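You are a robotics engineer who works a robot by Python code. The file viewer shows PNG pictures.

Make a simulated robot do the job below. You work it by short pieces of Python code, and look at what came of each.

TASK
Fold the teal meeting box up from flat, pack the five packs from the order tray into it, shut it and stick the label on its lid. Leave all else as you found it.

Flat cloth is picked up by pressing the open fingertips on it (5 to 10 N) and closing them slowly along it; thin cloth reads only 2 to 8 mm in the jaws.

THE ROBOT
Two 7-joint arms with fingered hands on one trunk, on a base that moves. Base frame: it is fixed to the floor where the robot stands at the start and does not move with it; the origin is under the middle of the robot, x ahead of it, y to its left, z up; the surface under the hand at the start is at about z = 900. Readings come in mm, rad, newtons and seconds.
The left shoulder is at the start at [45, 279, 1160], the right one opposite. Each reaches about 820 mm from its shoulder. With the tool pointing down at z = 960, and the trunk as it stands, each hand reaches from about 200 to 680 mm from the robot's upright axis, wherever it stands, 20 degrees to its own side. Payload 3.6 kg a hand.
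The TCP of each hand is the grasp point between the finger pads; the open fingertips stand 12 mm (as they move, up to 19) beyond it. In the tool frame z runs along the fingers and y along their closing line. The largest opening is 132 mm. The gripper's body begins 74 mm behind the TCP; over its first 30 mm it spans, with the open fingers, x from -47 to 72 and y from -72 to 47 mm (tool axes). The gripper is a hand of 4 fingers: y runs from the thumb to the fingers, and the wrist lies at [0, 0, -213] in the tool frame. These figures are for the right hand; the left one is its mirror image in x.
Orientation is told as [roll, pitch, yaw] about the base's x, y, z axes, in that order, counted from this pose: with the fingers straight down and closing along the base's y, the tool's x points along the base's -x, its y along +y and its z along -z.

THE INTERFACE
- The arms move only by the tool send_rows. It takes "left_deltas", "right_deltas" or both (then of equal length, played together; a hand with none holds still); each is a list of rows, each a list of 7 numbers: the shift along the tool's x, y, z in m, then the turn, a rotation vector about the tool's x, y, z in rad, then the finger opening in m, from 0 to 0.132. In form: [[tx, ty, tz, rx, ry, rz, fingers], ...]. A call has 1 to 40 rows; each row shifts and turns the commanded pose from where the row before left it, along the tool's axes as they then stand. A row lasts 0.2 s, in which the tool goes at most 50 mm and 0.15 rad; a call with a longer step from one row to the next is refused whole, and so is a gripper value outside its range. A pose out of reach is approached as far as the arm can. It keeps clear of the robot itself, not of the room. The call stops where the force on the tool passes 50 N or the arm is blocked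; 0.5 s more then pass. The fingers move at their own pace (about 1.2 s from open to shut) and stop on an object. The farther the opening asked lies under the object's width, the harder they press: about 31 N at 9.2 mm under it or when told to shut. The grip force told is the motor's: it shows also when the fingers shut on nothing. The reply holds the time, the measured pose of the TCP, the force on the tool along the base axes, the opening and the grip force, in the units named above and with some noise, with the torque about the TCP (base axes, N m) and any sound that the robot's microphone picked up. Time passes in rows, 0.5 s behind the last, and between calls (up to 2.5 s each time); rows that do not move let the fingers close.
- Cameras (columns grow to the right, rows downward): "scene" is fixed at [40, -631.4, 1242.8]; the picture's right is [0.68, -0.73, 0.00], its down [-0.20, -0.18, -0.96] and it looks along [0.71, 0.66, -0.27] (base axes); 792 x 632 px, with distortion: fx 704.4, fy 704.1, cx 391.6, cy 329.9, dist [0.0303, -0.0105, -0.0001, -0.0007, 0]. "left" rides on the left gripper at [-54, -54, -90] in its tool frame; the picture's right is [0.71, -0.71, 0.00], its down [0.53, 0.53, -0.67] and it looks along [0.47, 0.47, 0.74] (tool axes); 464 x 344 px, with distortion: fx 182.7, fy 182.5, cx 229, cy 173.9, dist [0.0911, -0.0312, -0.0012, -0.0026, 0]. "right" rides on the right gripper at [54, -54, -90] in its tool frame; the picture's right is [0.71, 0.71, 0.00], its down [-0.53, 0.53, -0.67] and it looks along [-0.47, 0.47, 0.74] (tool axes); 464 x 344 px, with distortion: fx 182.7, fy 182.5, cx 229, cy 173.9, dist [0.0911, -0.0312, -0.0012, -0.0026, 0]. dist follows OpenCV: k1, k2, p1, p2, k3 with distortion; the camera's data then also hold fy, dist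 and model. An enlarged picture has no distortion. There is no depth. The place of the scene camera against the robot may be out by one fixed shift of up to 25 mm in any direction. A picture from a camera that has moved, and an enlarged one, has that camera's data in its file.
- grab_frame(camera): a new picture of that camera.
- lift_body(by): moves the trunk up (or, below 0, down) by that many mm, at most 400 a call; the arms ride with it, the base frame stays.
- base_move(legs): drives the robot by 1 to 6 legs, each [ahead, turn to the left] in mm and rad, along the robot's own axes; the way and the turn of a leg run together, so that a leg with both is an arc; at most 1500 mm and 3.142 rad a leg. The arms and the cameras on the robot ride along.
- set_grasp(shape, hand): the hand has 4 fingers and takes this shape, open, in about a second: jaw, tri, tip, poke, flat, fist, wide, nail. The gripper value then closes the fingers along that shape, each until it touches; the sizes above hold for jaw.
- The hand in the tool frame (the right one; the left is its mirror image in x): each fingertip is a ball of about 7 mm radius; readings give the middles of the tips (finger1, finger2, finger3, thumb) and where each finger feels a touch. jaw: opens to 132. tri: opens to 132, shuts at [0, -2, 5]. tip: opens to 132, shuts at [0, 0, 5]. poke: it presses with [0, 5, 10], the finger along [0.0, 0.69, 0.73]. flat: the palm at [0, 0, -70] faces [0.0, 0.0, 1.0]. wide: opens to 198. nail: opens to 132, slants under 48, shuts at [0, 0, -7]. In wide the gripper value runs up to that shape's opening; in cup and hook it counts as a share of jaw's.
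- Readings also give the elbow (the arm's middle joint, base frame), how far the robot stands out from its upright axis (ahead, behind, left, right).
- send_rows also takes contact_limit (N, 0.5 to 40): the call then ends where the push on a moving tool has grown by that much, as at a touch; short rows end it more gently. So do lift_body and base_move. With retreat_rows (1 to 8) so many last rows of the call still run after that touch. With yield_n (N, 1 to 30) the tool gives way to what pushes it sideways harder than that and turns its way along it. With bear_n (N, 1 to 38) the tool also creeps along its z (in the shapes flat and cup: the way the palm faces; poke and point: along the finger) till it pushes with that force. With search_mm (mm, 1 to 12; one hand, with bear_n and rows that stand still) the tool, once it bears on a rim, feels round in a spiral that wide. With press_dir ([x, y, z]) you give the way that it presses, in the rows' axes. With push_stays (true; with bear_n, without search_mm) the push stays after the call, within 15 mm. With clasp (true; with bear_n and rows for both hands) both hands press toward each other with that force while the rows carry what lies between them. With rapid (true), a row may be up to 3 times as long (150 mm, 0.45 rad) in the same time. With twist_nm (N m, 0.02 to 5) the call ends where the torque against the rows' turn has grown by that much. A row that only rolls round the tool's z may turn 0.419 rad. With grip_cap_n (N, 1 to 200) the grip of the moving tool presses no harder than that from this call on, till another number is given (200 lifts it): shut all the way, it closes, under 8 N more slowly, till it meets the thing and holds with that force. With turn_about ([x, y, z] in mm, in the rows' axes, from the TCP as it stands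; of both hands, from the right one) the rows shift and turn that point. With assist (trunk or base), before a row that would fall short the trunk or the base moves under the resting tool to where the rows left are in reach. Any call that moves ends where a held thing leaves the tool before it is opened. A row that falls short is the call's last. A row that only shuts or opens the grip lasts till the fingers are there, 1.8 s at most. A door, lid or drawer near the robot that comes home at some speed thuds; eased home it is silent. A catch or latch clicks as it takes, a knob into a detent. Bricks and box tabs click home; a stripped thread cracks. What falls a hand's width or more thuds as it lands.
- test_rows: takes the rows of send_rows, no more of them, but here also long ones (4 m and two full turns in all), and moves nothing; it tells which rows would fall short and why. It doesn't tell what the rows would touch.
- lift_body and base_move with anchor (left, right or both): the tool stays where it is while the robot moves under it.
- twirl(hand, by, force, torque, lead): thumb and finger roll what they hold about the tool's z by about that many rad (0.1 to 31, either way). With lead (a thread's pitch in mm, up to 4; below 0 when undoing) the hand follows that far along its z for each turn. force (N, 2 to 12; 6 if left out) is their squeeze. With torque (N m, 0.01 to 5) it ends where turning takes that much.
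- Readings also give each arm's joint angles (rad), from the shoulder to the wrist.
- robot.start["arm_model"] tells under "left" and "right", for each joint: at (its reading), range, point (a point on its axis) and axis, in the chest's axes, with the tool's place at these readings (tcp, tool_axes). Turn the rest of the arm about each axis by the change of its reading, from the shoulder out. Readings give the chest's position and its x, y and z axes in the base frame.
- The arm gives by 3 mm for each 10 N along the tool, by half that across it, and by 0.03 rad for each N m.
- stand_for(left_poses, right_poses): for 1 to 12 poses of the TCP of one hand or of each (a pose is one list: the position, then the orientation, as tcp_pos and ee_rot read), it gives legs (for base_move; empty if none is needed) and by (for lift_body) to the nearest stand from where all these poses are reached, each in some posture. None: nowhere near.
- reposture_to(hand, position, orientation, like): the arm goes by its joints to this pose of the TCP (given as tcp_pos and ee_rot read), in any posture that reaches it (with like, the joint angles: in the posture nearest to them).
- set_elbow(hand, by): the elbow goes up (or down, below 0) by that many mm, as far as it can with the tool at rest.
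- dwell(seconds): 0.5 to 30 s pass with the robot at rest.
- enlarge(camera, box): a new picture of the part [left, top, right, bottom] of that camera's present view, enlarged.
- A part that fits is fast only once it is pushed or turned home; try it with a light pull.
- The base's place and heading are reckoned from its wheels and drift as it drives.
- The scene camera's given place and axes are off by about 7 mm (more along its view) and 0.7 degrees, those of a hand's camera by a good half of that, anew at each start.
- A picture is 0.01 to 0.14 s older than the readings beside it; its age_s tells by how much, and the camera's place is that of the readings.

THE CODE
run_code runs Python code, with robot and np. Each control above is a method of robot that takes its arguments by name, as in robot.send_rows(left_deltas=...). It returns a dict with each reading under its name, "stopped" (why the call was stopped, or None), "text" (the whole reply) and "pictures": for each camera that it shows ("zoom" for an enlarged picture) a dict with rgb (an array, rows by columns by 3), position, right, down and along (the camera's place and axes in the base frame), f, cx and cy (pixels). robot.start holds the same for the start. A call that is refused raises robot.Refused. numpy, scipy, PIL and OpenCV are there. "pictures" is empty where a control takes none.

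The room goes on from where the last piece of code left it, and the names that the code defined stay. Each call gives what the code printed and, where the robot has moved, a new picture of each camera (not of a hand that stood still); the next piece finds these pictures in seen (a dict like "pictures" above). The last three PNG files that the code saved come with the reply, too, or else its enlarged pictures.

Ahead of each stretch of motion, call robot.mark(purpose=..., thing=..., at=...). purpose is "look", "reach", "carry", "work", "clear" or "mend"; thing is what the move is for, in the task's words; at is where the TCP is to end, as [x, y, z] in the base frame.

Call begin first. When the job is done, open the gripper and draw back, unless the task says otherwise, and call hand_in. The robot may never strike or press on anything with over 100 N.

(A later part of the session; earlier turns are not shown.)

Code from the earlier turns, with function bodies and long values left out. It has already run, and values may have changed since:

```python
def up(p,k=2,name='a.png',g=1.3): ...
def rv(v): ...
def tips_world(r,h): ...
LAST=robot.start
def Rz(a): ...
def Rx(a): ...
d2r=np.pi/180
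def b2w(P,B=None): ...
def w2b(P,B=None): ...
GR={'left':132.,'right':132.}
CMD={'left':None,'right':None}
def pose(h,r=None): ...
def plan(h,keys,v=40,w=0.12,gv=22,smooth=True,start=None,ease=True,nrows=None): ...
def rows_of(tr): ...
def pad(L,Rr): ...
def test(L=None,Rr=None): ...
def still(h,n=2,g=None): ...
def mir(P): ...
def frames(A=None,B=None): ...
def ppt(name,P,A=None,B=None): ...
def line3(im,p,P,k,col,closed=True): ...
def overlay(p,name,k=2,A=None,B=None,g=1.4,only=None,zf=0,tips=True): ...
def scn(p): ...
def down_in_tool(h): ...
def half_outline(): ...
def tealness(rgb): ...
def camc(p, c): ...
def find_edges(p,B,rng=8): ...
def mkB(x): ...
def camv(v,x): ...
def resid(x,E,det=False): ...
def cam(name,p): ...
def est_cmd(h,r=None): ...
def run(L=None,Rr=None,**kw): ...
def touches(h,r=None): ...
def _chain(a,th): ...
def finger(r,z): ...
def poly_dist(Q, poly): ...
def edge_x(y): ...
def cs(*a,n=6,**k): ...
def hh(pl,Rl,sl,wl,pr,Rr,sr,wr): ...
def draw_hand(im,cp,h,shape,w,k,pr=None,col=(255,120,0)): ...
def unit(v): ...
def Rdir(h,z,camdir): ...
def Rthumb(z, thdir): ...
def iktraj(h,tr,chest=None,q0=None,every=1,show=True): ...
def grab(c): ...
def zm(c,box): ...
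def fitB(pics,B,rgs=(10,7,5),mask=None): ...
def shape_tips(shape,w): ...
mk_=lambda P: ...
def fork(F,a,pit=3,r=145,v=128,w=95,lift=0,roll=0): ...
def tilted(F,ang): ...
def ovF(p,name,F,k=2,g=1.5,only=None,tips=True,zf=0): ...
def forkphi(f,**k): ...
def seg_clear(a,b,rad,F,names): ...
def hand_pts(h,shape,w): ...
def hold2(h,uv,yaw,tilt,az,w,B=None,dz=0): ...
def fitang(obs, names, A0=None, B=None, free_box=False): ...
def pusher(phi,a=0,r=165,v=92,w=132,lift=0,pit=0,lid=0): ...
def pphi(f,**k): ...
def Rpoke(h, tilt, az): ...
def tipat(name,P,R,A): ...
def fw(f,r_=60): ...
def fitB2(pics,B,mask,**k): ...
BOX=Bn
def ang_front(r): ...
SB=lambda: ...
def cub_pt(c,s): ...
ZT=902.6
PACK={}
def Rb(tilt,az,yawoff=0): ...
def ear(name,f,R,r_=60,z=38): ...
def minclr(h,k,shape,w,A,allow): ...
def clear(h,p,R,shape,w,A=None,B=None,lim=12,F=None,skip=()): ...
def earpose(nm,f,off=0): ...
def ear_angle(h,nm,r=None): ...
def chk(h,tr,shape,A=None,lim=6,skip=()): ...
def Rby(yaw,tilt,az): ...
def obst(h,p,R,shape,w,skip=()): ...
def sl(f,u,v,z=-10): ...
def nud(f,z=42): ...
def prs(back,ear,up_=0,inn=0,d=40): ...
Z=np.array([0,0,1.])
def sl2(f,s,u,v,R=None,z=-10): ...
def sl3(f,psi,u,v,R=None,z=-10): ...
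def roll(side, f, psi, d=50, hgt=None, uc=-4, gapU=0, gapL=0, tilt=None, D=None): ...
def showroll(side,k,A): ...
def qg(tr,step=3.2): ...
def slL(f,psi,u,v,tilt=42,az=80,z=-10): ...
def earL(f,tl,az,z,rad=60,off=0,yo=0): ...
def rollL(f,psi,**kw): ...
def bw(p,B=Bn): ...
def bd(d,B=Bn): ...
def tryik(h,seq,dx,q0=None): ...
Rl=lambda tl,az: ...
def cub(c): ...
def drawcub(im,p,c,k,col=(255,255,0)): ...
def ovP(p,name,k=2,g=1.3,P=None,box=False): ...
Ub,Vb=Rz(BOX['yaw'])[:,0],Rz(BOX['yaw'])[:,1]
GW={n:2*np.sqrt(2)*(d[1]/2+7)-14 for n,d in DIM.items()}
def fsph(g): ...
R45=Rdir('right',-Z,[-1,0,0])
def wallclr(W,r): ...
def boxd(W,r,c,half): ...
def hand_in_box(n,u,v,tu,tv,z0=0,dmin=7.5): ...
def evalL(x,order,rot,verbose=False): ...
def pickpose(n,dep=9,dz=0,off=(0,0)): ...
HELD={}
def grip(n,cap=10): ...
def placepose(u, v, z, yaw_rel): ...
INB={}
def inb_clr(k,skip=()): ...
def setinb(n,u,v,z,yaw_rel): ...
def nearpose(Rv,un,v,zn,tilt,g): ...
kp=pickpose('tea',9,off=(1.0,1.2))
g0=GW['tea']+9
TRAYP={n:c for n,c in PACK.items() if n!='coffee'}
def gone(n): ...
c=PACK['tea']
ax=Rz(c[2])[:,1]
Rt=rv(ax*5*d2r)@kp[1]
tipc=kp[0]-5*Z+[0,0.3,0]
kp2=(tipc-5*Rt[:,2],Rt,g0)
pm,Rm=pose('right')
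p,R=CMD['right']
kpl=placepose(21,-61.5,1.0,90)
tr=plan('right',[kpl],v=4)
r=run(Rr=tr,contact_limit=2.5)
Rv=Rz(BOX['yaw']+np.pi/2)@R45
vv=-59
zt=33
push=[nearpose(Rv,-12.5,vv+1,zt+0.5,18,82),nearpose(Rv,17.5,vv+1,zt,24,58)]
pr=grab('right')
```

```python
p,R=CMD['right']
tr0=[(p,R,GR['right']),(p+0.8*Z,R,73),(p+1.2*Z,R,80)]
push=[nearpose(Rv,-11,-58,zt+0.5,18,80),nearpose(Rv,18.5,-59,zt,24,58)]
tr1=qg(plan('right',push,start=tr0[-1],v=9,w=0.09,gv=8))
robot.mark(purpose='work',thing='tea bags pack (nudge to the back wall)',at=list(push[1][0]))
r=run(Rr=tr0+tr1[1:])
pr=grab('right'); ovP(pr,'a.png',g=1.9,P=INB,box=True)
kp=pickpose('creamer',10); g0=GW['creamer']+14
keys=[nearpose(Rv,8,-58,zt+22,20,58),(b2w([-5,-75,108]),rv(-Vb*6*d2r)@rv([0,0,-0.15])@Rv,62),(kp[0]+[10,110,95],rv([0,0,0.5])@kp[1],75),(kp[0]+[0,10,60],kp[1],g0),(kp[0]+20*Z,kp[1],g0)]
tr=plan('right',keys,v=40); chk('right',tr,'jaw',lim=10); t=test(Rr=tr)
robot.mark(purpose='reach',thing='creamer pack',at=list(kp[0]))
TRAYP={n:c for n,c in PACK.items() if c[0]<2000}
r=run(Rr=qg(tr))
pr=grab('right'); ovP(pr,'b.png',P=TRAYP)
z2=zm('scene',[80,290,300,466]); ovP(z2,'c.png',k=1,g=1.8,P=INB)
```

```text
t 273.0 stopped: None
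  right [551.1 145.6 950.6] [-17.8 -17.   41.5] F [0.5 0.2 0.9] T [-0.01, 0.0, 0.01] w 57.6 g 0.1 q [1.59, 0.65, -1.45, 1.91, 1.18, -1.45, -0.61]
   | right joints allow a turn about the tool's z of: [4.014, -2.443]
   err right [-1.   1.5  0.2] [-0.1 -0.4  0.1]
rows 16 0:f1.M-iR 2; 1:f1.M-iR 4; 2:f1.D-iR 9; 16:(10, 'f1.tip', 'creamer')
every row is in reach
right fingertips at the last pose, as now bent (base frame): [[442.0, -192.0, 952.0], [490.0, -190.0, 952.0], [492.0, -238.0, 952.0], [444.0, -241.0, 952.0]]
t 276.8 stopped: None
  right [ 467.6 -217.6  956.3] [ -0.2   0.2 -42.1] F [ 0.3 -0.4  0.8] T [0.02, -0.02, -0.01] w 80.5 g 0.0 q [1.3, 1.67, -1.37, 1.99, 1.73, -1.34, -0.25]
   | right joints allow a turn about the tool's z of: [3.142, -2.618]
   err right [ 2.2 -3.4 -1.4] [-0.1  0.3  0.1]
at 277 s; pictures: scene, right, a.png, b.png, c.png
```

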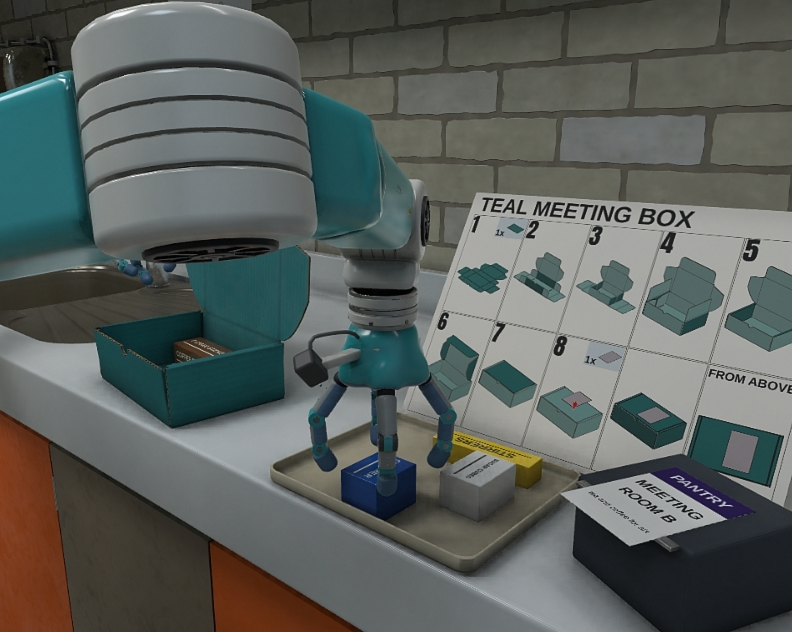

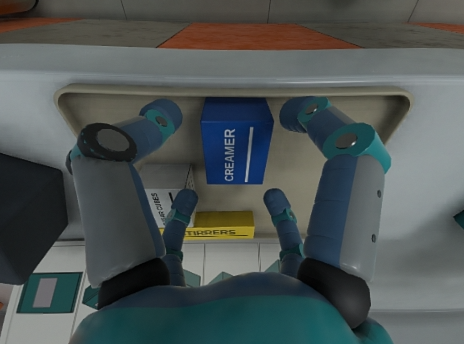

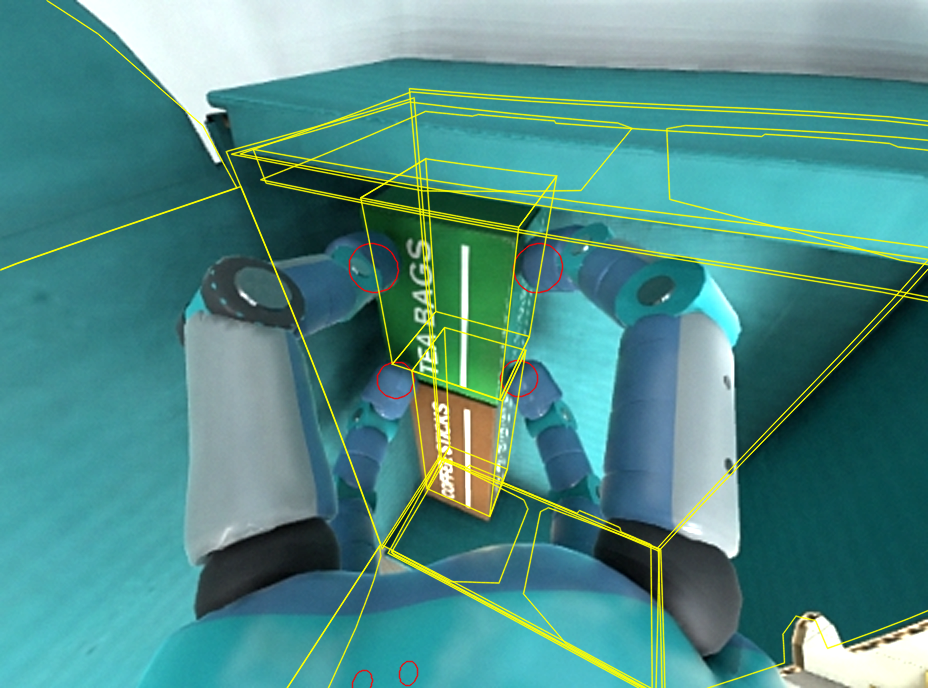

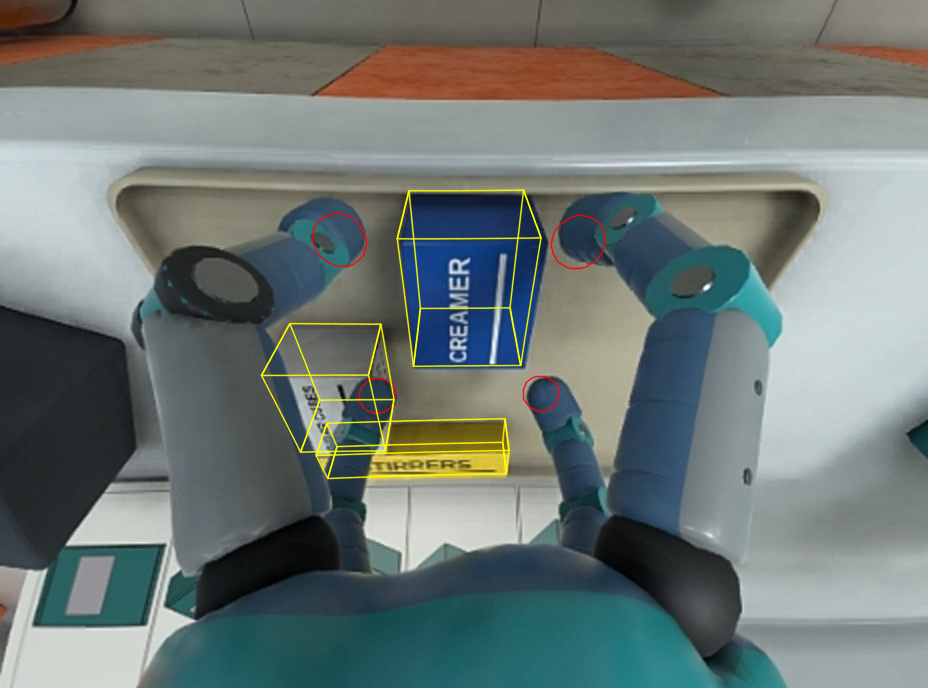

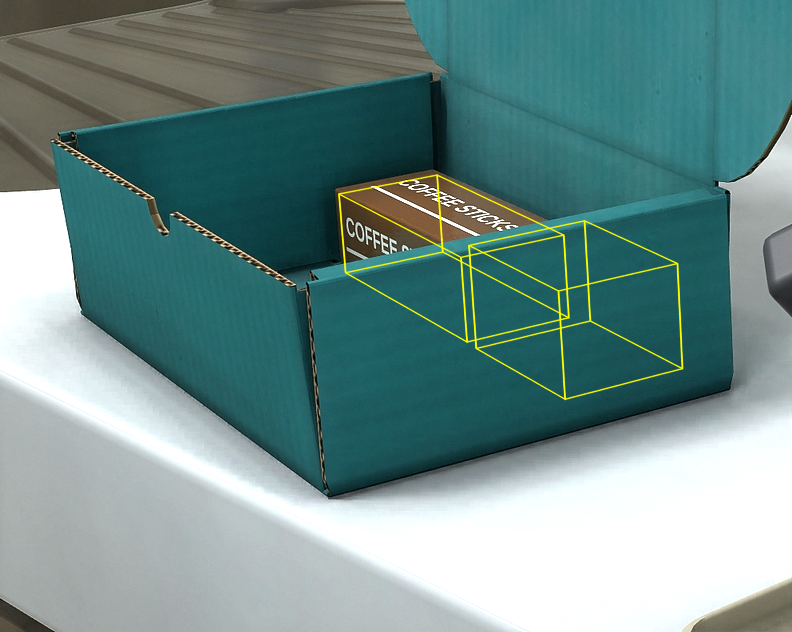

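```python
setinb('coffee',48,44,0,90); PACK['creamer'][1]+=1.6; PACK['sugar'][1]+=0.8
kp=pickpose('creamer',10)
tr=plan('right',[(kp[0]+8*Z,kp[1]),kp],v=8); r=run(Rr=tr)
r=grip('creamer'); pr=grab('right'); ovP(pr,'a.png',P=TRAYP)
for v_,u_ in((-12,-22),(-12,-25),(-8,-25),(0,-25)):
    k=placepose(u_,v_,1,0); print(u_,v_,cs('right',k[0],k[1],'jaw',74,n=2),inb_clr((k[0],k[1],74)))
```

```text
t 278.2 stopped: None
  right [ 465.2 -210.6  937.3] [ -0.1   0.2 -42.1] F [-0.2 -0.6 -0.1] T [0.03, 0.02, -0.01] w 80.6 g 0.1 q [1.26, 1.65, -1.38, 2.01, 1.69, -1.3, -0.22]
   | right joints allow a turn about the tool's z of: [3.142, -2.793]
   err right [-0.2  2.  -0.4] [0.  0.2 0.1]
t 279.2 stopped: None
  right [ 465.3 -210.1  937.3] [ -0.1   0.2 -42.1] F [-0.6  0.7  0. ] T [0.0, 0.0, 0.01] w 63.0 g 10.1 q [1.26, 1.65, -1.38, 2.01, 1.69, -1.3, -0.22]
   | right_touch: [[34.5, -3.5, 4.9], [-3.2, 34.1, 5.2], [-35.0, 3.0, 5.6], [3.7, -34.2, 4.5]]
   | right joints allow a turn about the tool's z of: [3.142, -2.793]
   err right [0.1 0.5 0. ] [0. 0. 0.]
held [-1.9 -1.8 34.7] [[37.9, -0.2, 4.5], [0.3, 36.5, 4.6], [-38.0, -0.4, 5.7], [0.2, -37.0, 5.0]]
-22 -12 f1.M-front:8 th.M-front:8 (np.float64(-1.0), 'f3.D', 'tea')
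-25 -12 f1.M-front:5 th.M-front:5 (np.float64(1.9), 'f3.D', 'tea')
-25 -8 f1.M-front:5 th.M-front:5 (np.float64(1.9), 'f3.D', 'tea')
-25 0 f1.M-front:5 th.M-front:5 (np.float64(1.9), 'f3.D', 'tea')
at 279 s; pictures: scene, right, a.png
```

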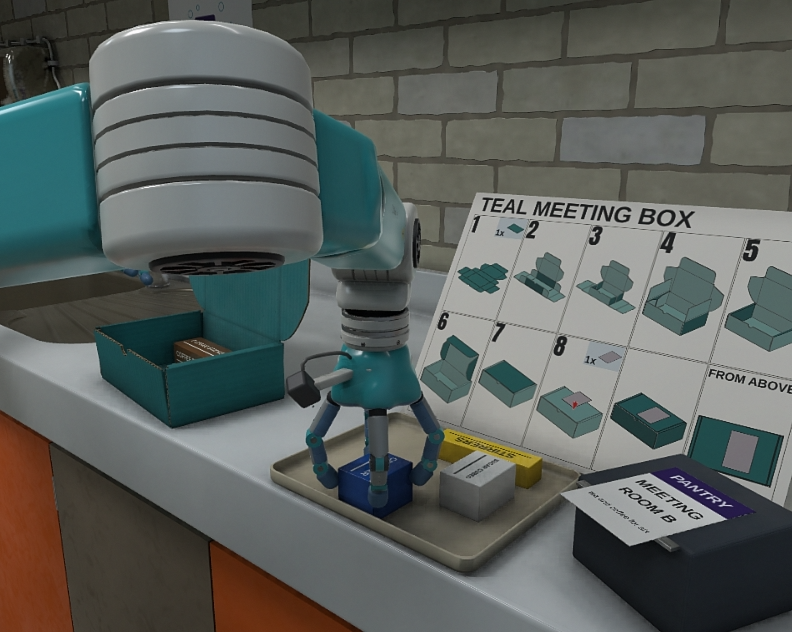

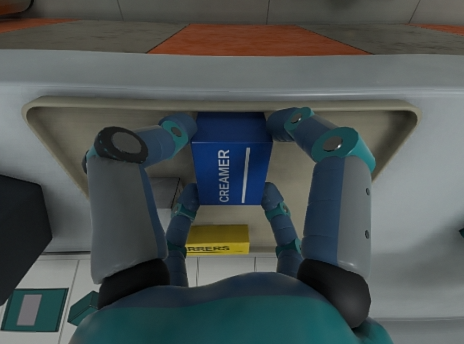

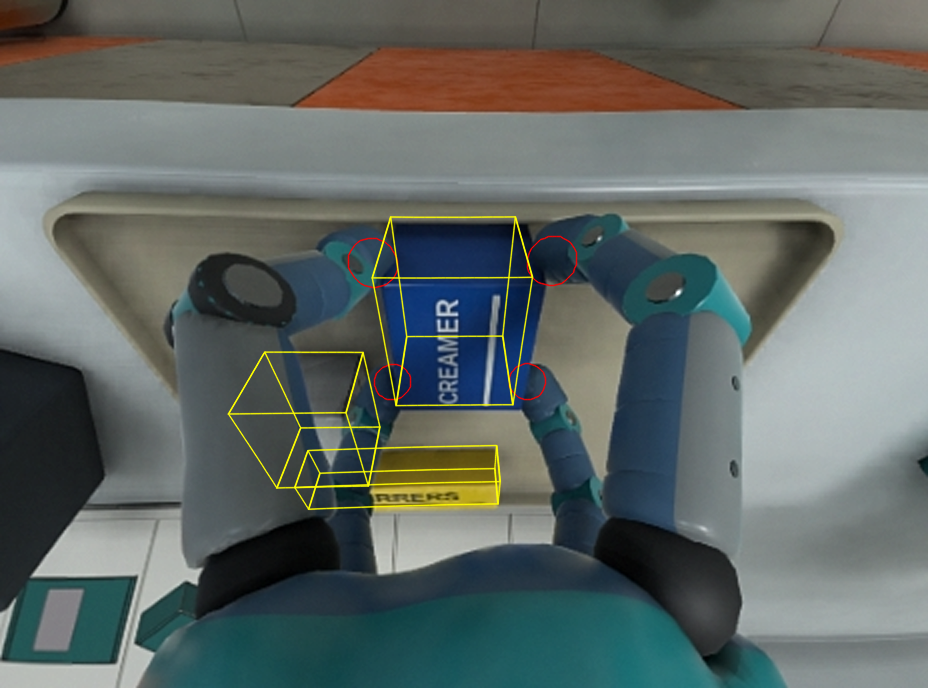

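```python
pm,Rm=pose('right'); HELD['p']=Rm.T@np.array([1.5,0,ZT-pm[2]]); gone('creamer')
p,R=CMD['right']; U0,V0=-24,-20
kpl=placepose(U0,V0,0.5,0)
tr=plan('right',[(p+32*Z,R),(p+[2,25,70],R),(b2w([-28,-130,134]),kpl[1]),placepose(U0,V0-6,88,0),placepose(U0,V0,52,0)],v=40)
chk('right',[(a,b,64) for a,b,c in tr],'jaw',lim=8); t=test(Rr=tr)
robot.mark(purpose='carry',thing='creamer pack',at=list(kpl[0]))
r=run(Rr=tr); print(w2b(pose('right')[0]))
PH=grab('right'); ovP(PH,'a.png',g=1.9,P=INB,box=True)
tr=plan('right',[placepose(U0,V0,30,0),placepose(U0,V0,9,0)],v=16); r=run(Rr=tr,quiet=True)
tr=plan('right',[placepose(U0,V0,0.5,0)],v=4); r=run(Rr=tr,contact_limit=2.5); print(w2b(pose('right')[0]),w2b(kpl[0]))
setinb('creamer',U0,V0,0,0)
pr=grab('right'); ovP(pr,'b.png',g=1.9,P=INB,box=True)
```

```text
rows 14 0:(4, 'f3.D', 'sugar')
every row is in reach
right fingertips at the last pose, as now bent (base frame): [[468.0, 220.0, 985.0], [521.0, 213.0, 985.0], [516.0, 161.0, 985.0], [463.0, 167.0, 985.0]]
t 282.6 stopped: None
  right [491.5 191.4 990.9] [  0.2   0.  -51.3] F [-0.1 -0.5 -0.5] T [-0.01, 0.04, -0.02] w 62.5 g 10.4 q [1.71, 0.56, -1.36, 1.71, 1.73, -1.49, 0.8]
   | right_touch: [[34.2, -3.1, 4.7], [-2.9, 34.2, 4.8], [-35.3, 2.4, 4.9], [2.9, -34.2, 3.3]]
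   | right joints allow a turn about the tool's z of: [2.269, -3.665]
   err right [0.  1.5 1.7] [ 0.1 -0.4 -0.2]
[-25.7 -18.5  88.4]
t 285.2 stopped: None
  right [489.8 189.  938. ] [  0.1   0.2 -50.8] F [ 0.4  0.1 -0.7] T [0.02, 0.0, 0.02] w 62.8 g 9.8 q [1.62, 0.54, -1.42, 1.73, 1.64, -1.42, 0.81]
   | right_touch: [[34.5, -2.0, 5.2], [-2.5, 33.6, 4.1], [-34.5, 3.4, 4.5], [2.8, -33.8, 4.7]]
   | right joints allow a turn about the tool's z of: [2.094, -3.665]
   err right [-1.7 -0.9  0.3] [ 0.2 -0.1  0.3]
[-27.1 -21.   35.5] [-25.5 -19.9  35.2]
at 285 s; pictures: scene, right, a.png, b.png
```

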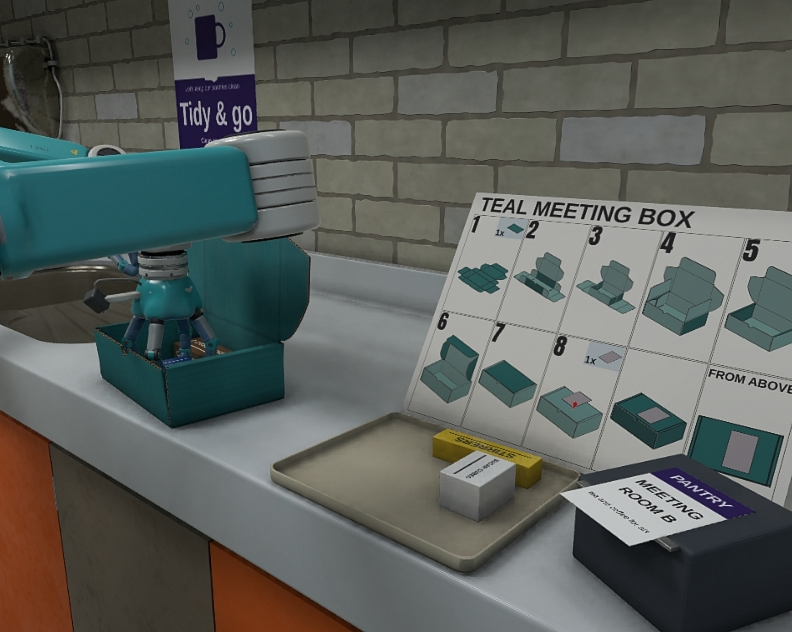

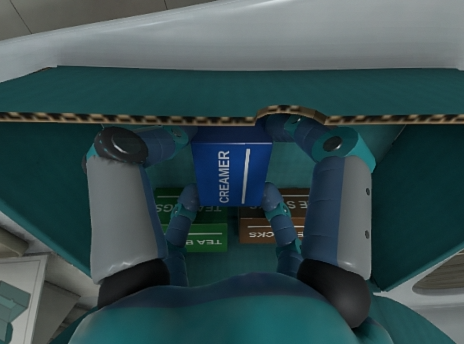

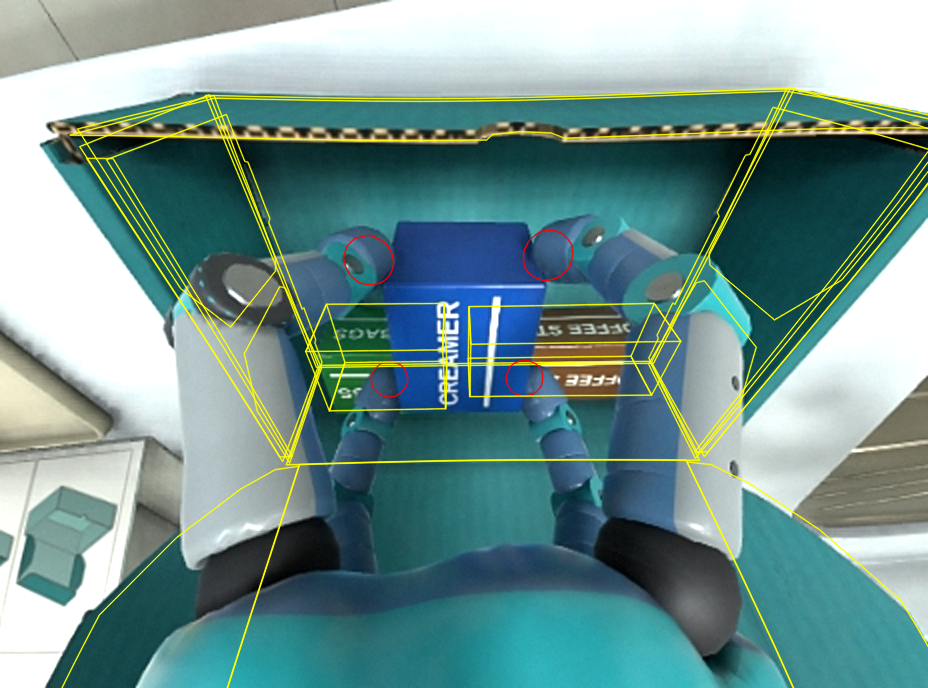

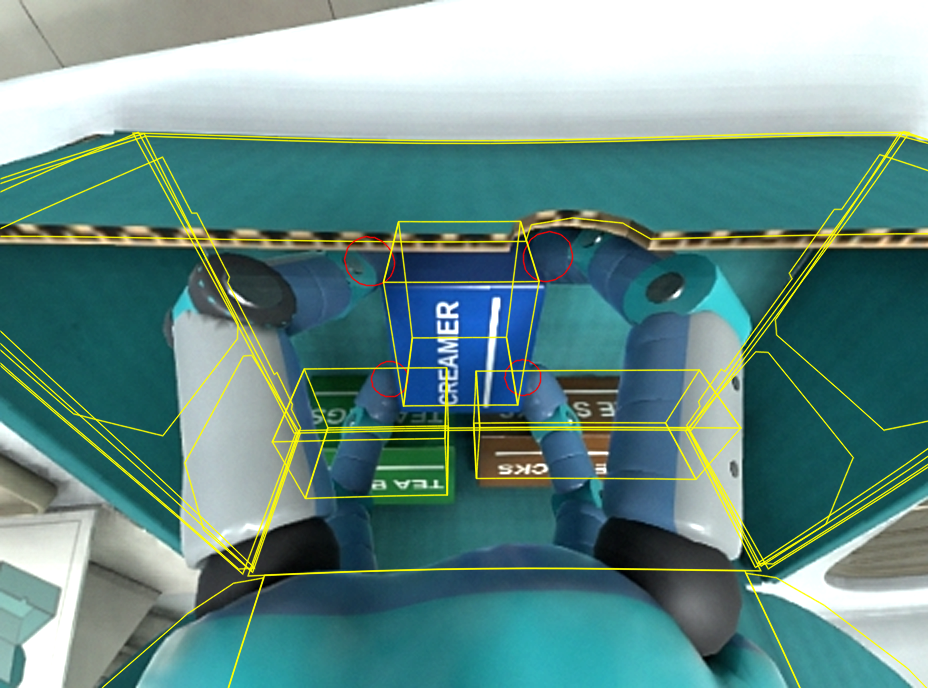

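```python
p,R=CMD['right']
tr0=[(p,R,GR['right']),(p,R,68),(p+0.5*Z,R,75)]
kp=pickpose('sugar',10); g0=GW['sugar']+12
keys=[(p+40*Z+1.5*Ub,R,75),(b2w([-24,-40,105]),R,76),(b2w([-20,-200,125]),R,80),(kp[0]+[-3,20,70],kp[1],g0),(kp[0]+20*Z,kp[1],g0)]
tr=plan('right',keys,v=42,start=tr0[-1]); chk('right',tr,'jaw',lim=8); t=test(Rr=tr0+tr[1:])
print(obst('right',kp[0],kp[1],'jaw',g0,skip=('sugar',)))
robot.mark(purpose='reach',thing='sugar cubes pack',at=list(kp[0]))
TRAYP={n:c for n,c in PACK.items() if c[0]<2000}
r=run(Rr=tr0+qg(tr)[1:])
pr=grab('right'); ovP(pr,'b.png',P=TRAYP)
```

```text
rows 15 0:f1.M-front 2; 1:f1.M-front 5; 15:(9, 'f1.tip', 'sugar')
every row is in reach
right fingertips at the last pose, as now bent (base frame): [[506.0, -249.0, 947.0], [559.0, -248.0, 947.0], [561.0, -301.0, 947.0], [508.0, -302.0, 948.0]]
(3, 'f1.tip', 'tray')
t 289.6 stopped: None
  right [ 535.2 -273.6  948.7] [ -0.3  -0.1 -42.8] F [-0.8  0.6  0.2] T [0.02, 0.04, -0.01] w 79.3 g 0.0 q [1.26, 1.52, -1.35, 1.59, 1.74, -1.38, -0.49]
   | right joints allow a turn about the tool's z of: [3.491, -2.443]
   err right [ 0.1  1.7 -4.4] [-0.3  0.2 -0. ]
at 290 s; pictures: scene, right, b.png
```

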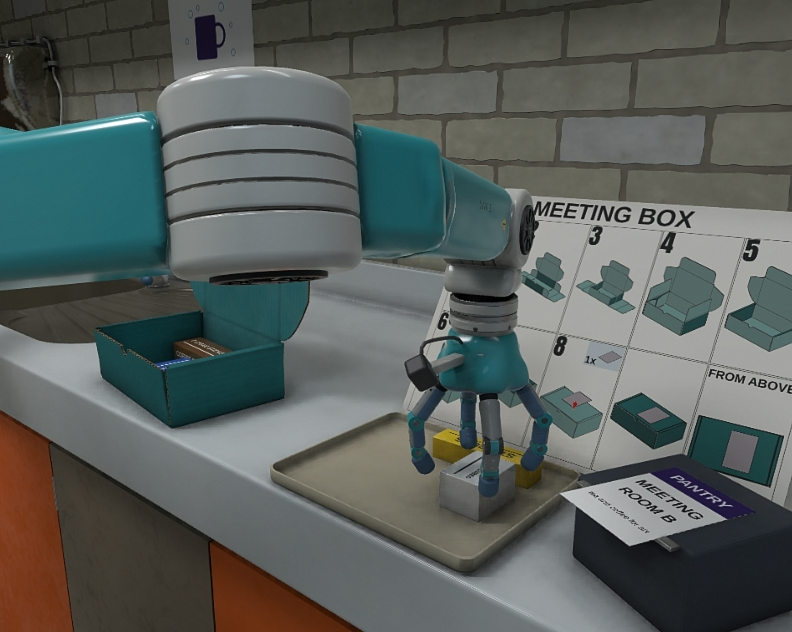

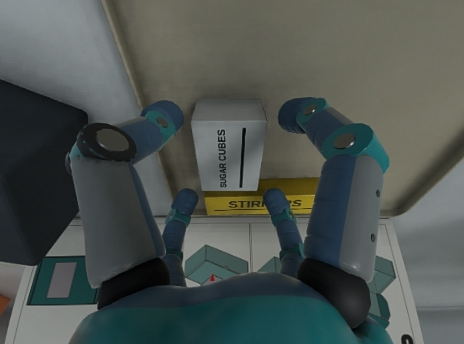

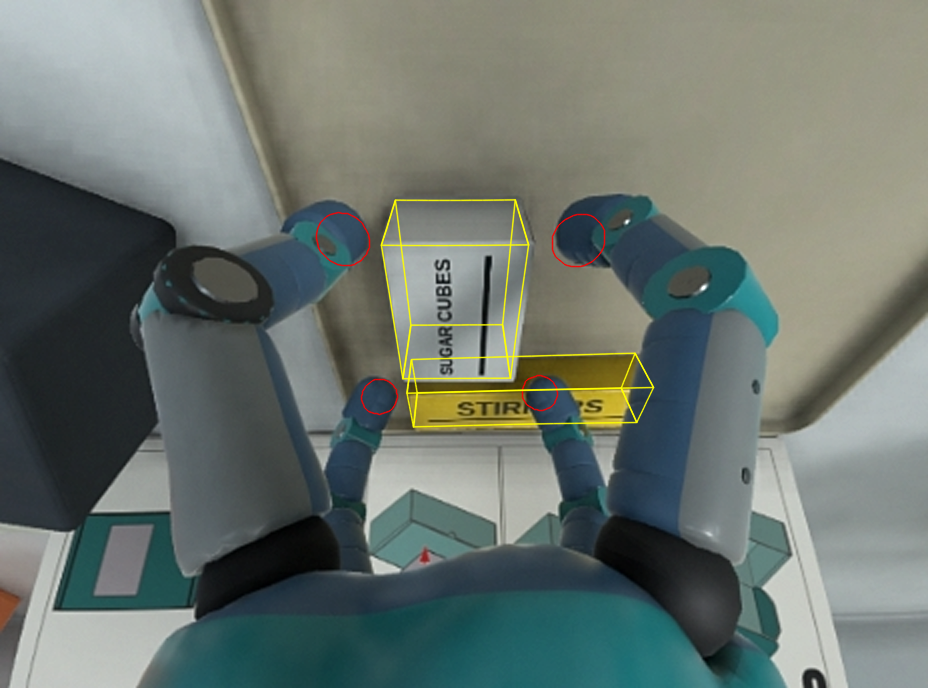

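```python
ZS1=zm('right',[10,235,130,325]); up(ZS1,2,'a.png',1.4)
ZS2=zm('scene',[600,335,792,490]); up(ZS2,1,'b.png',1.4)
ZS3=zm('scene',[550,440,792,632]); up(ZS3,1,'c.png',1.3)
PR_s=pr
```

```text
at 290 s; pictures: a.png, b.png, c.png
```

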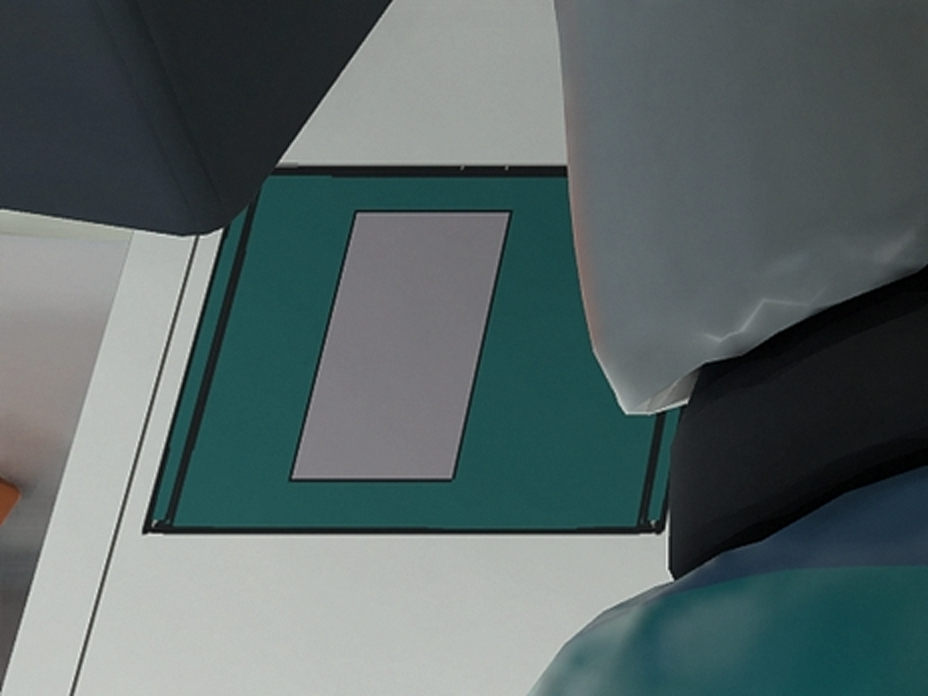

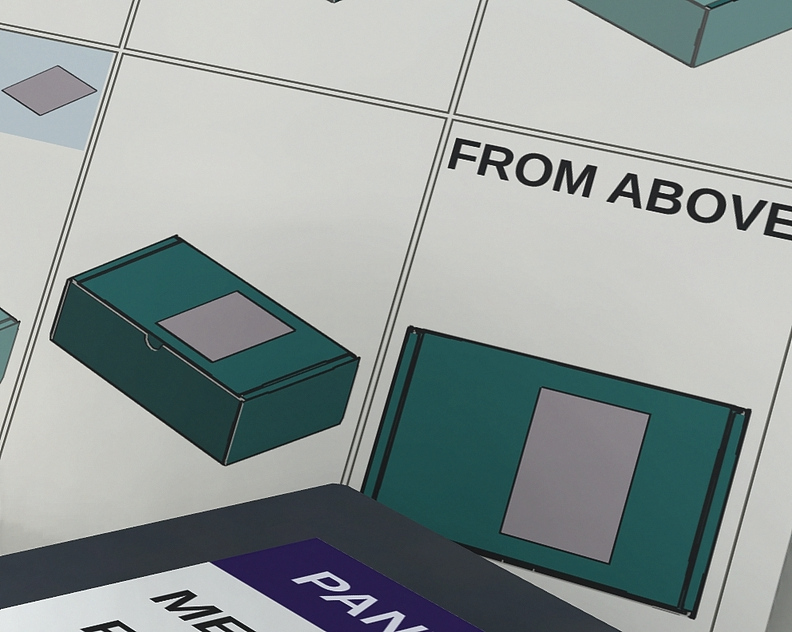

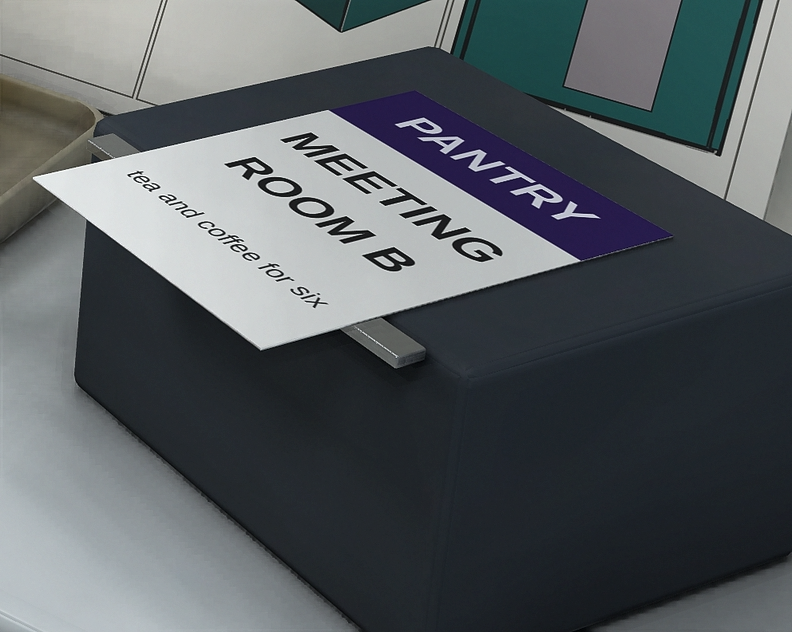

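```python
PACK['sugar'][1]+=1.0; setinb('creamer',-25.5,-21,0,0); setinb('coffee',50,44,0,90); setinb('tea',50,-60,0,90)
kp=pickpose('sugar',10)
tr=plan('right',[(kp[0]+7*Z,kp[1]),kp],v=8); r=run(Rr=tr,quiet=True)
r=grip('sugar'); pm,Rm=pose('right'); HELD['p']=Rm.T@np.array([1.0,0,ZT-pm[2]]); gone('sugar')
if r['right_grasp_force']>4:
    p,R=CMD['right']; U0,V0=-23,50
    kpl=placepose(U0,V0,0.5,0); print(cs('right',kpl[0],kpl[1],'jaw',76,n=3),inb_clr((kpl[0],kpl[1],76)))
    tr=plan('right',[(p+32*Z,R),(p+[-8,35,75],R),(b2w([-25,-130,132]),kpl[1]),placepose(U0,V0-8,92,0),placepose(U0,V0,52,0)],v=42)
    chk('right',[(a,b,64) for a,b,c in tr],'jaw',lim=8); t=test(Rr=tr)
    robot.mark(purpose='carry',thing='sugar cubes pack',at=list(kpl[0]))
    r=run(Rr=tr); print(w2b(pose('right')[0]))
    PH2=grab('right'); ovP(PH2,'a.png',g=1.9,P=INB,box=True)
    tr=plan('right',[placepose(U0,V0,30,0),placepose(U0,V0,9,0)],v=16); r=run(Rr=tr,quiet=True)
    tr=plan('right',[placepose(U0,V0,0.5,0)],v=4); r=run(Rr=tr,contact_limit=2.5); print(w2b(pose('right')[0]),w2b(kpl[0]))
    setinb('sugar',U0,V0,0,0)
    pr=grab('right'); ovP(pr,'b.png',g=1.9,P=INB,box=True)
```

```text
t 291.3 stopped: None
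  right [ 534.3 -274.   934.4] [  0.1   0.1 -42.8] F [-0.2 -0.5 -0.2] T [0.02, 0.03, 0.0] w 62.7 g 9.7 q [1.23, 1.51, -1.35, 1.6, 1.73, -1.34, -0.49]
   | right_touch: [[35.6, -2.6, 4.7], [-2.3, 33.5, 4.8], [-35.6, 2.3, 4.6], [3.0, -34.7, 4.8]]
   | right joints allow a turn about the tool's z of: [3.491, -2.443]
   err right [-0.3  0.   0. ] [0. 0. 0.]
held [-0.8  0.3 31.8] [[38.3, -0.3, 5.2], [-0.9, 37.8, 5.3], [-38.5, -0.3, 5.8], [-0.1, -36.9, 4.4]]
f1.M-front:5 th.M-front:5 f1.M-iL:7 (np.float64(6.2), 'f3.D', 'coffee')
rows 16 0:(4, 'f3.tip', 'tray')
every row is in reach
right fingertips at the last pose, as now bent (base frame): [[477.0, 287.0, 985.0], [530.0, 281.0, 985.0], [525.0, 228.0, 985.0], [472.0, 235.0, 985.0]]
t 295.0 stopped: None
  right [500.5 260.2 990.3] [  0.1   0.1 -51.3] F [-0.3  0.  -0.6] T [-0.01, 0.0, 0.0] w 62.8 g 10.4 q [1.75, 0.35, -1.35, 1.47, 1.73, -1.51, 0.78]
   | right_touch: [[35.3, -2.6, 4.7], [-3.1, 33.8, 5.5], [-34.8, 3.0, 5.0], [2.9, -34.2, 5.4]]
   | right joints allow a turn about the tool's z of: [2.269, -3.665]
   err right [-0.   0.9  4. ] [ 0.  -0.  -0.1]
[-24.1  50.9  87.8]
t 297.6 stopped: None
  right [500.5 258.6 934.1] [  0.1   0.2 -51.2] F [-0.7 -1.1 -0.8] T [-0.01, -0.02, 0.02] w 62.8 g 10.0 q [1.67, 0.31, -1.42, 1.46, 1.66, -1.42, 0.79]
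   | right_touch: [[34.6, -2.0, 5.1], [-3.5, 33.8, 5.3], [-35.5, 3.1, 5.1], [3.5, -33.7, 5.2]]
   | right joints allow a turn about the tool's z of: [2.269, -3.665]
   err right [-0.  -0.7 -0.7] [0.1 0.  0. ]
[-24.   49.3  31.6] [-24.   50.   32.3]
at 298 s; pictures: scene, right, a.png, b.png
```

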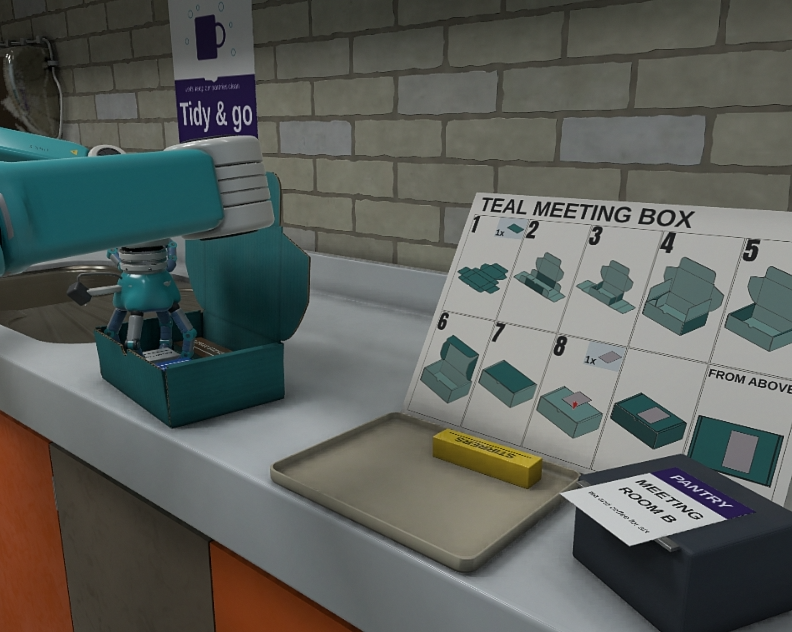

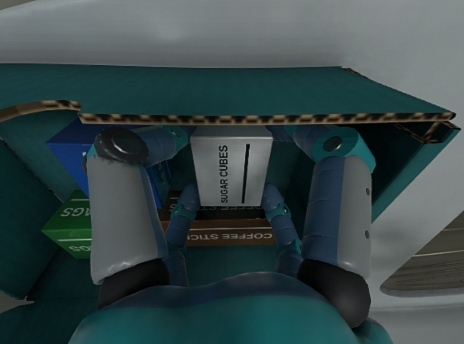

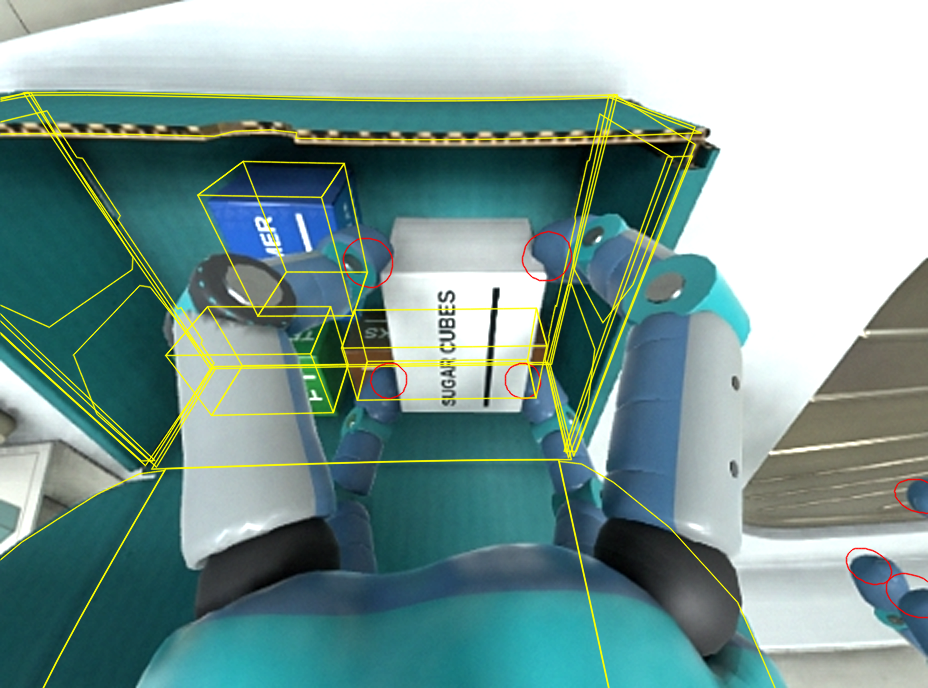

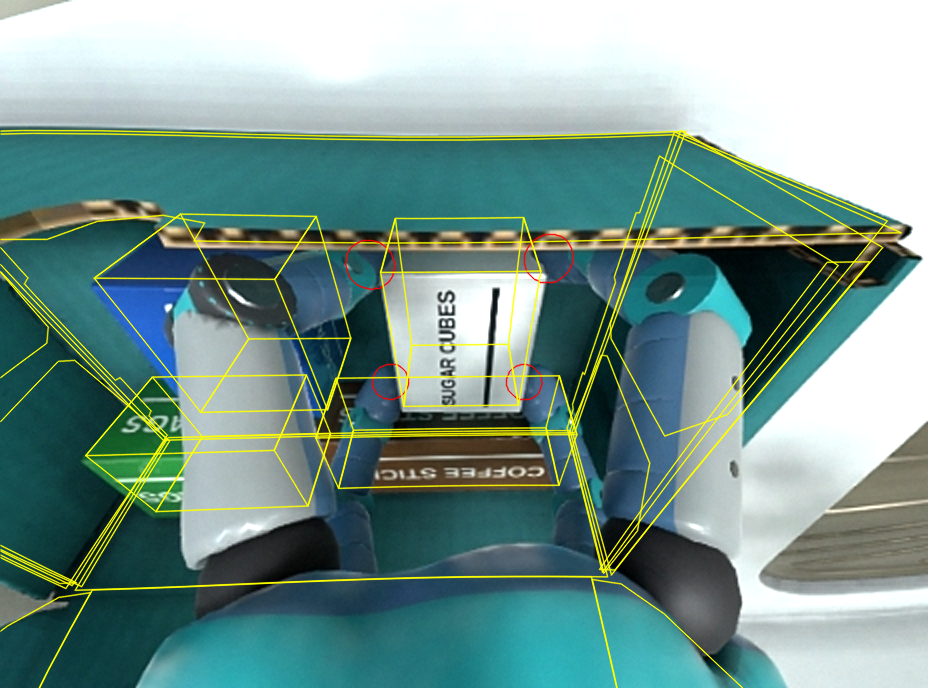

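```python
p,R=CMD['right']
tr0=[(p,R,GR['right']),(p,R,69),(p+0.5*Z,R,76)]
c=PACK['stirrers']; c[0]+=1; c[1]+=1.5
Rs_=rv(Rz(c[2])[:,1]*-11*d2r)@Rz(c[2]+np.pi/2)@R45; tipc=np.array([c[0],c[1],ZT+13.5]); kp=(tipc-5*Rs_[:,2],Rs_); g0=GW['stirrers']+14
S,lab=hand_pts('right','jaw',g0); W=S[:,:3]@kp[1].T+kp[0]; print('max x',(W[:,0]+S[:,3]).max(),'min z',(W[:,2]-S[:,3]).min()-ZT, 'tips',[(l,w.round(1)) for l,w in zip(lab,W) if 'tip' in l])
HELD.update(n='stirrers',p=kp[1].T@(np.array([c[0],c[1],ZT])-kp[0]),R=kp[1].T@Rz(c[2]))
for u_ in(40,43,46):
    k=placepose(u_,37,35,0); print(u_,cs('right',k[0],k[1],'jaw',54,n=3),inb_clr((k[0],k[1],54)))
keys=[(p+40*Z+1.5*Ub,R,76),(b2w([-22,30,108]),R,74),(b2w([0,-170,125]),rv([0,0,0.7])@R,66),(kp[0]+[-15,20,75],kp[1],g0),(kp[0]+[0,0,22],kp[1],g0)]
tr=plan('right',keys,v=42,start=tr0[-1]); chk('right',tr,'jaw',lim=8); t=test(Rr=tr0+tr[1:])
robot.mark(purpose='reach',thing='stirrers pack',at=list(kp[0]))
TRAYP={n:c for n,c in PACK.items() if c[0]<2000}
if 'every row is in reach' in t['text']:
    r=run(Rr=tr0+qg(tr)[1:])
    pr=grab('right'); ovP(pr,'b.png',P=TRAYP)
```

```text
max x 641.6152069990795 min z 1.6396640298548846 tips [('f1.tip', array([ 576. , -264.2,  911.2])), ('f2.tip', array([ 572.4, -213.4,  911.2])), ('f3.tip', array([ 622.3, -209.9,  921. ])), ('th.tip', array([ 625.9, -260.7,  921. ]))]
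40 f3.M-lid:3 th.M-lid:3 f3.M-back:3 (np.float64(5.4), 'f2.D', 'sugar')
43 f3.M-back:-0 f3.M-lid:-0 th.M-back:-0 (np.float64(5.9), 'f1.tip', 'coffee')
46 f3.M-lid:-3 th.M-lid:-3 f3.M-back:-3 (np.float64(4.1), 'f1.tip', 'coffee')
rows 20 0:f1.M-front 5; 1:th.M-front 8; 20:(7, 'f2.tip', 'stirrers')
every row is in reach
right fingertips at the last pose, as now bent (base frame): [[575.0, -266.0, 934.0], [572.0, -213.0, 934.0], [624.0, -208.0, 944.0], [627.0, -261.0, 944.0]]
t 303.0 stopped: None
  right [ 599.7 -239.   944.6] [-8.1 -7.8 49.8] F [0.2 0.6 0.2] T [0.01, 0.04, 0.01] w 58.2 g 0.0 q [1.22, 1.41, -1.23, 1.56, 1.61, -1.26, -2.01]
   | right joints allow a turn about the tool's z of: [4.887, -0.873]
   err right [ 1.5 -1.9  1.6] [-0.1 -0.3  0.1]
at 303 s; pictures: scene, right, b.png
```

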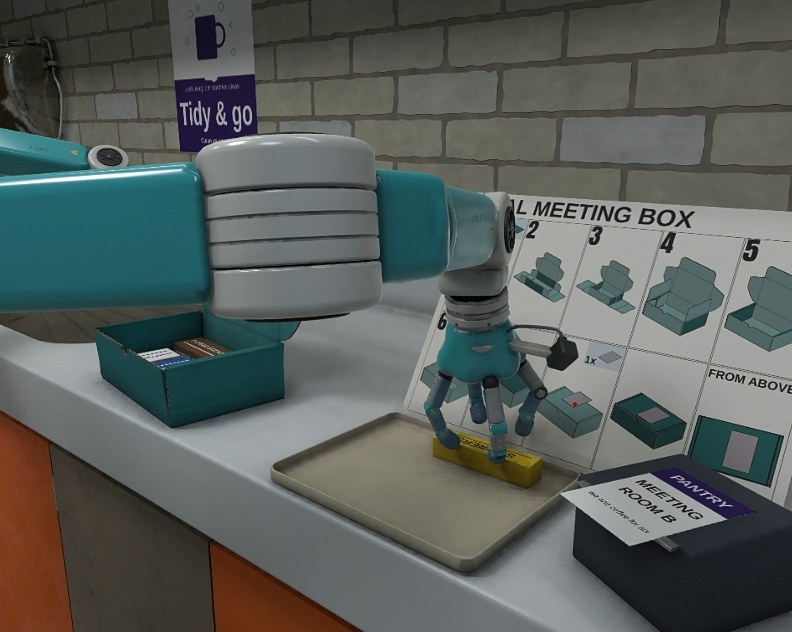

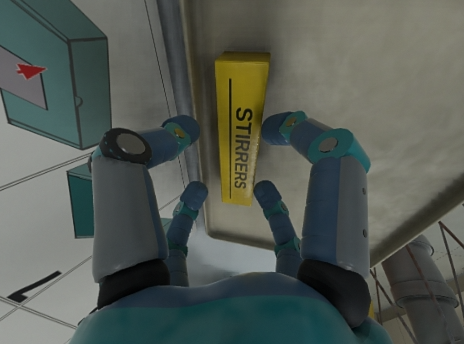

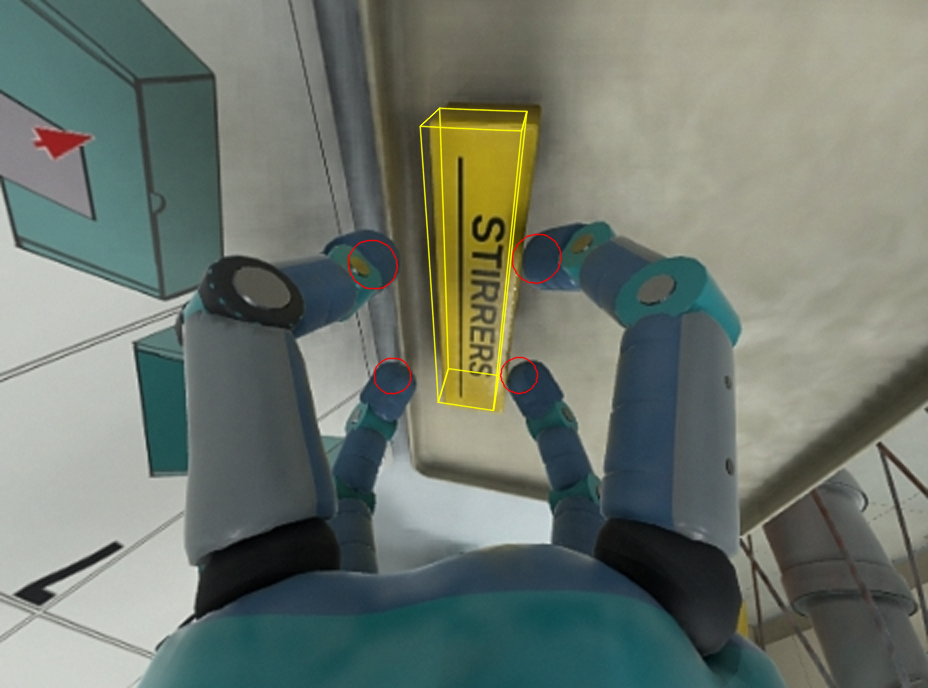

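```python
c=PACK['stirrers']; c[0]-=2.5; tipc=np.array([c[0],c[1],ZT+14]); kp=(tipc-5*Rs_[:,2],Rs_)
tr=plan('right',[(kp[0]+9*Z,kp[1]),kp],v=5); r=run(Rr=tr,contact_limit=3)
r=grip('stirrers'); pr=grab('right'); ovP(pr,'a.png',P=TRAYP)
print(w2b(tips_world(LAST,'right'))[:,2])
```

```text
t 304.5 stopped: None
  right [ 594.9 -233.6  923. ] [-7.6 -7.8 49.7] F [-0.3  0.3  2.1] T [-0.03, 0.05, -0.03] w 58.7 g 0.0 q [1.18, 1.4, -1.24, 1.58, 1.59, -1.22, -1.99]
   | right_touch: [[36.7, 4.7, 12.6], -, -, -]
   | right joints allow a turn about the tool's z of: [4.887, -0.873]
   err right [-0.8  3.5  1.5] [0.2 0.2 0.2]
t 305.6 stopped: None
  right [ 594.8 -234.6  920.9] [-7.6 -7.8 49.7] F [ 0.8 -0.6 -1.1] T [0.0, 0.01, -0.02] w 41.9 g 10.4 q [1.18, 1.4, -1.24, 1.58, 1.59, -1.22, -1.99]
   | right_touch: [[24.2, -3.0, 7.1], [-3.2, 23.6, 6.9], [-22.1, 3.0, 4.3], [2.8, -23.4, 3.5]]
   | right joints allow a turn about the tool's z of: [4.887, -0.873]
   err right [-0.2 -1.  -1.5] [-0.1  0.1 -0.1]
held [ 3.2 -0.6 18.3] [[27.4, 0.1, 5.4], [0.3, 25.9, 4.5], [-26.6, -0.1, 4.7], [-0.6, -26.4, 4.0]]
[ 9.4 10.6 17.4 18. ]
at 306 s; pictures: scene, right, a.png
```

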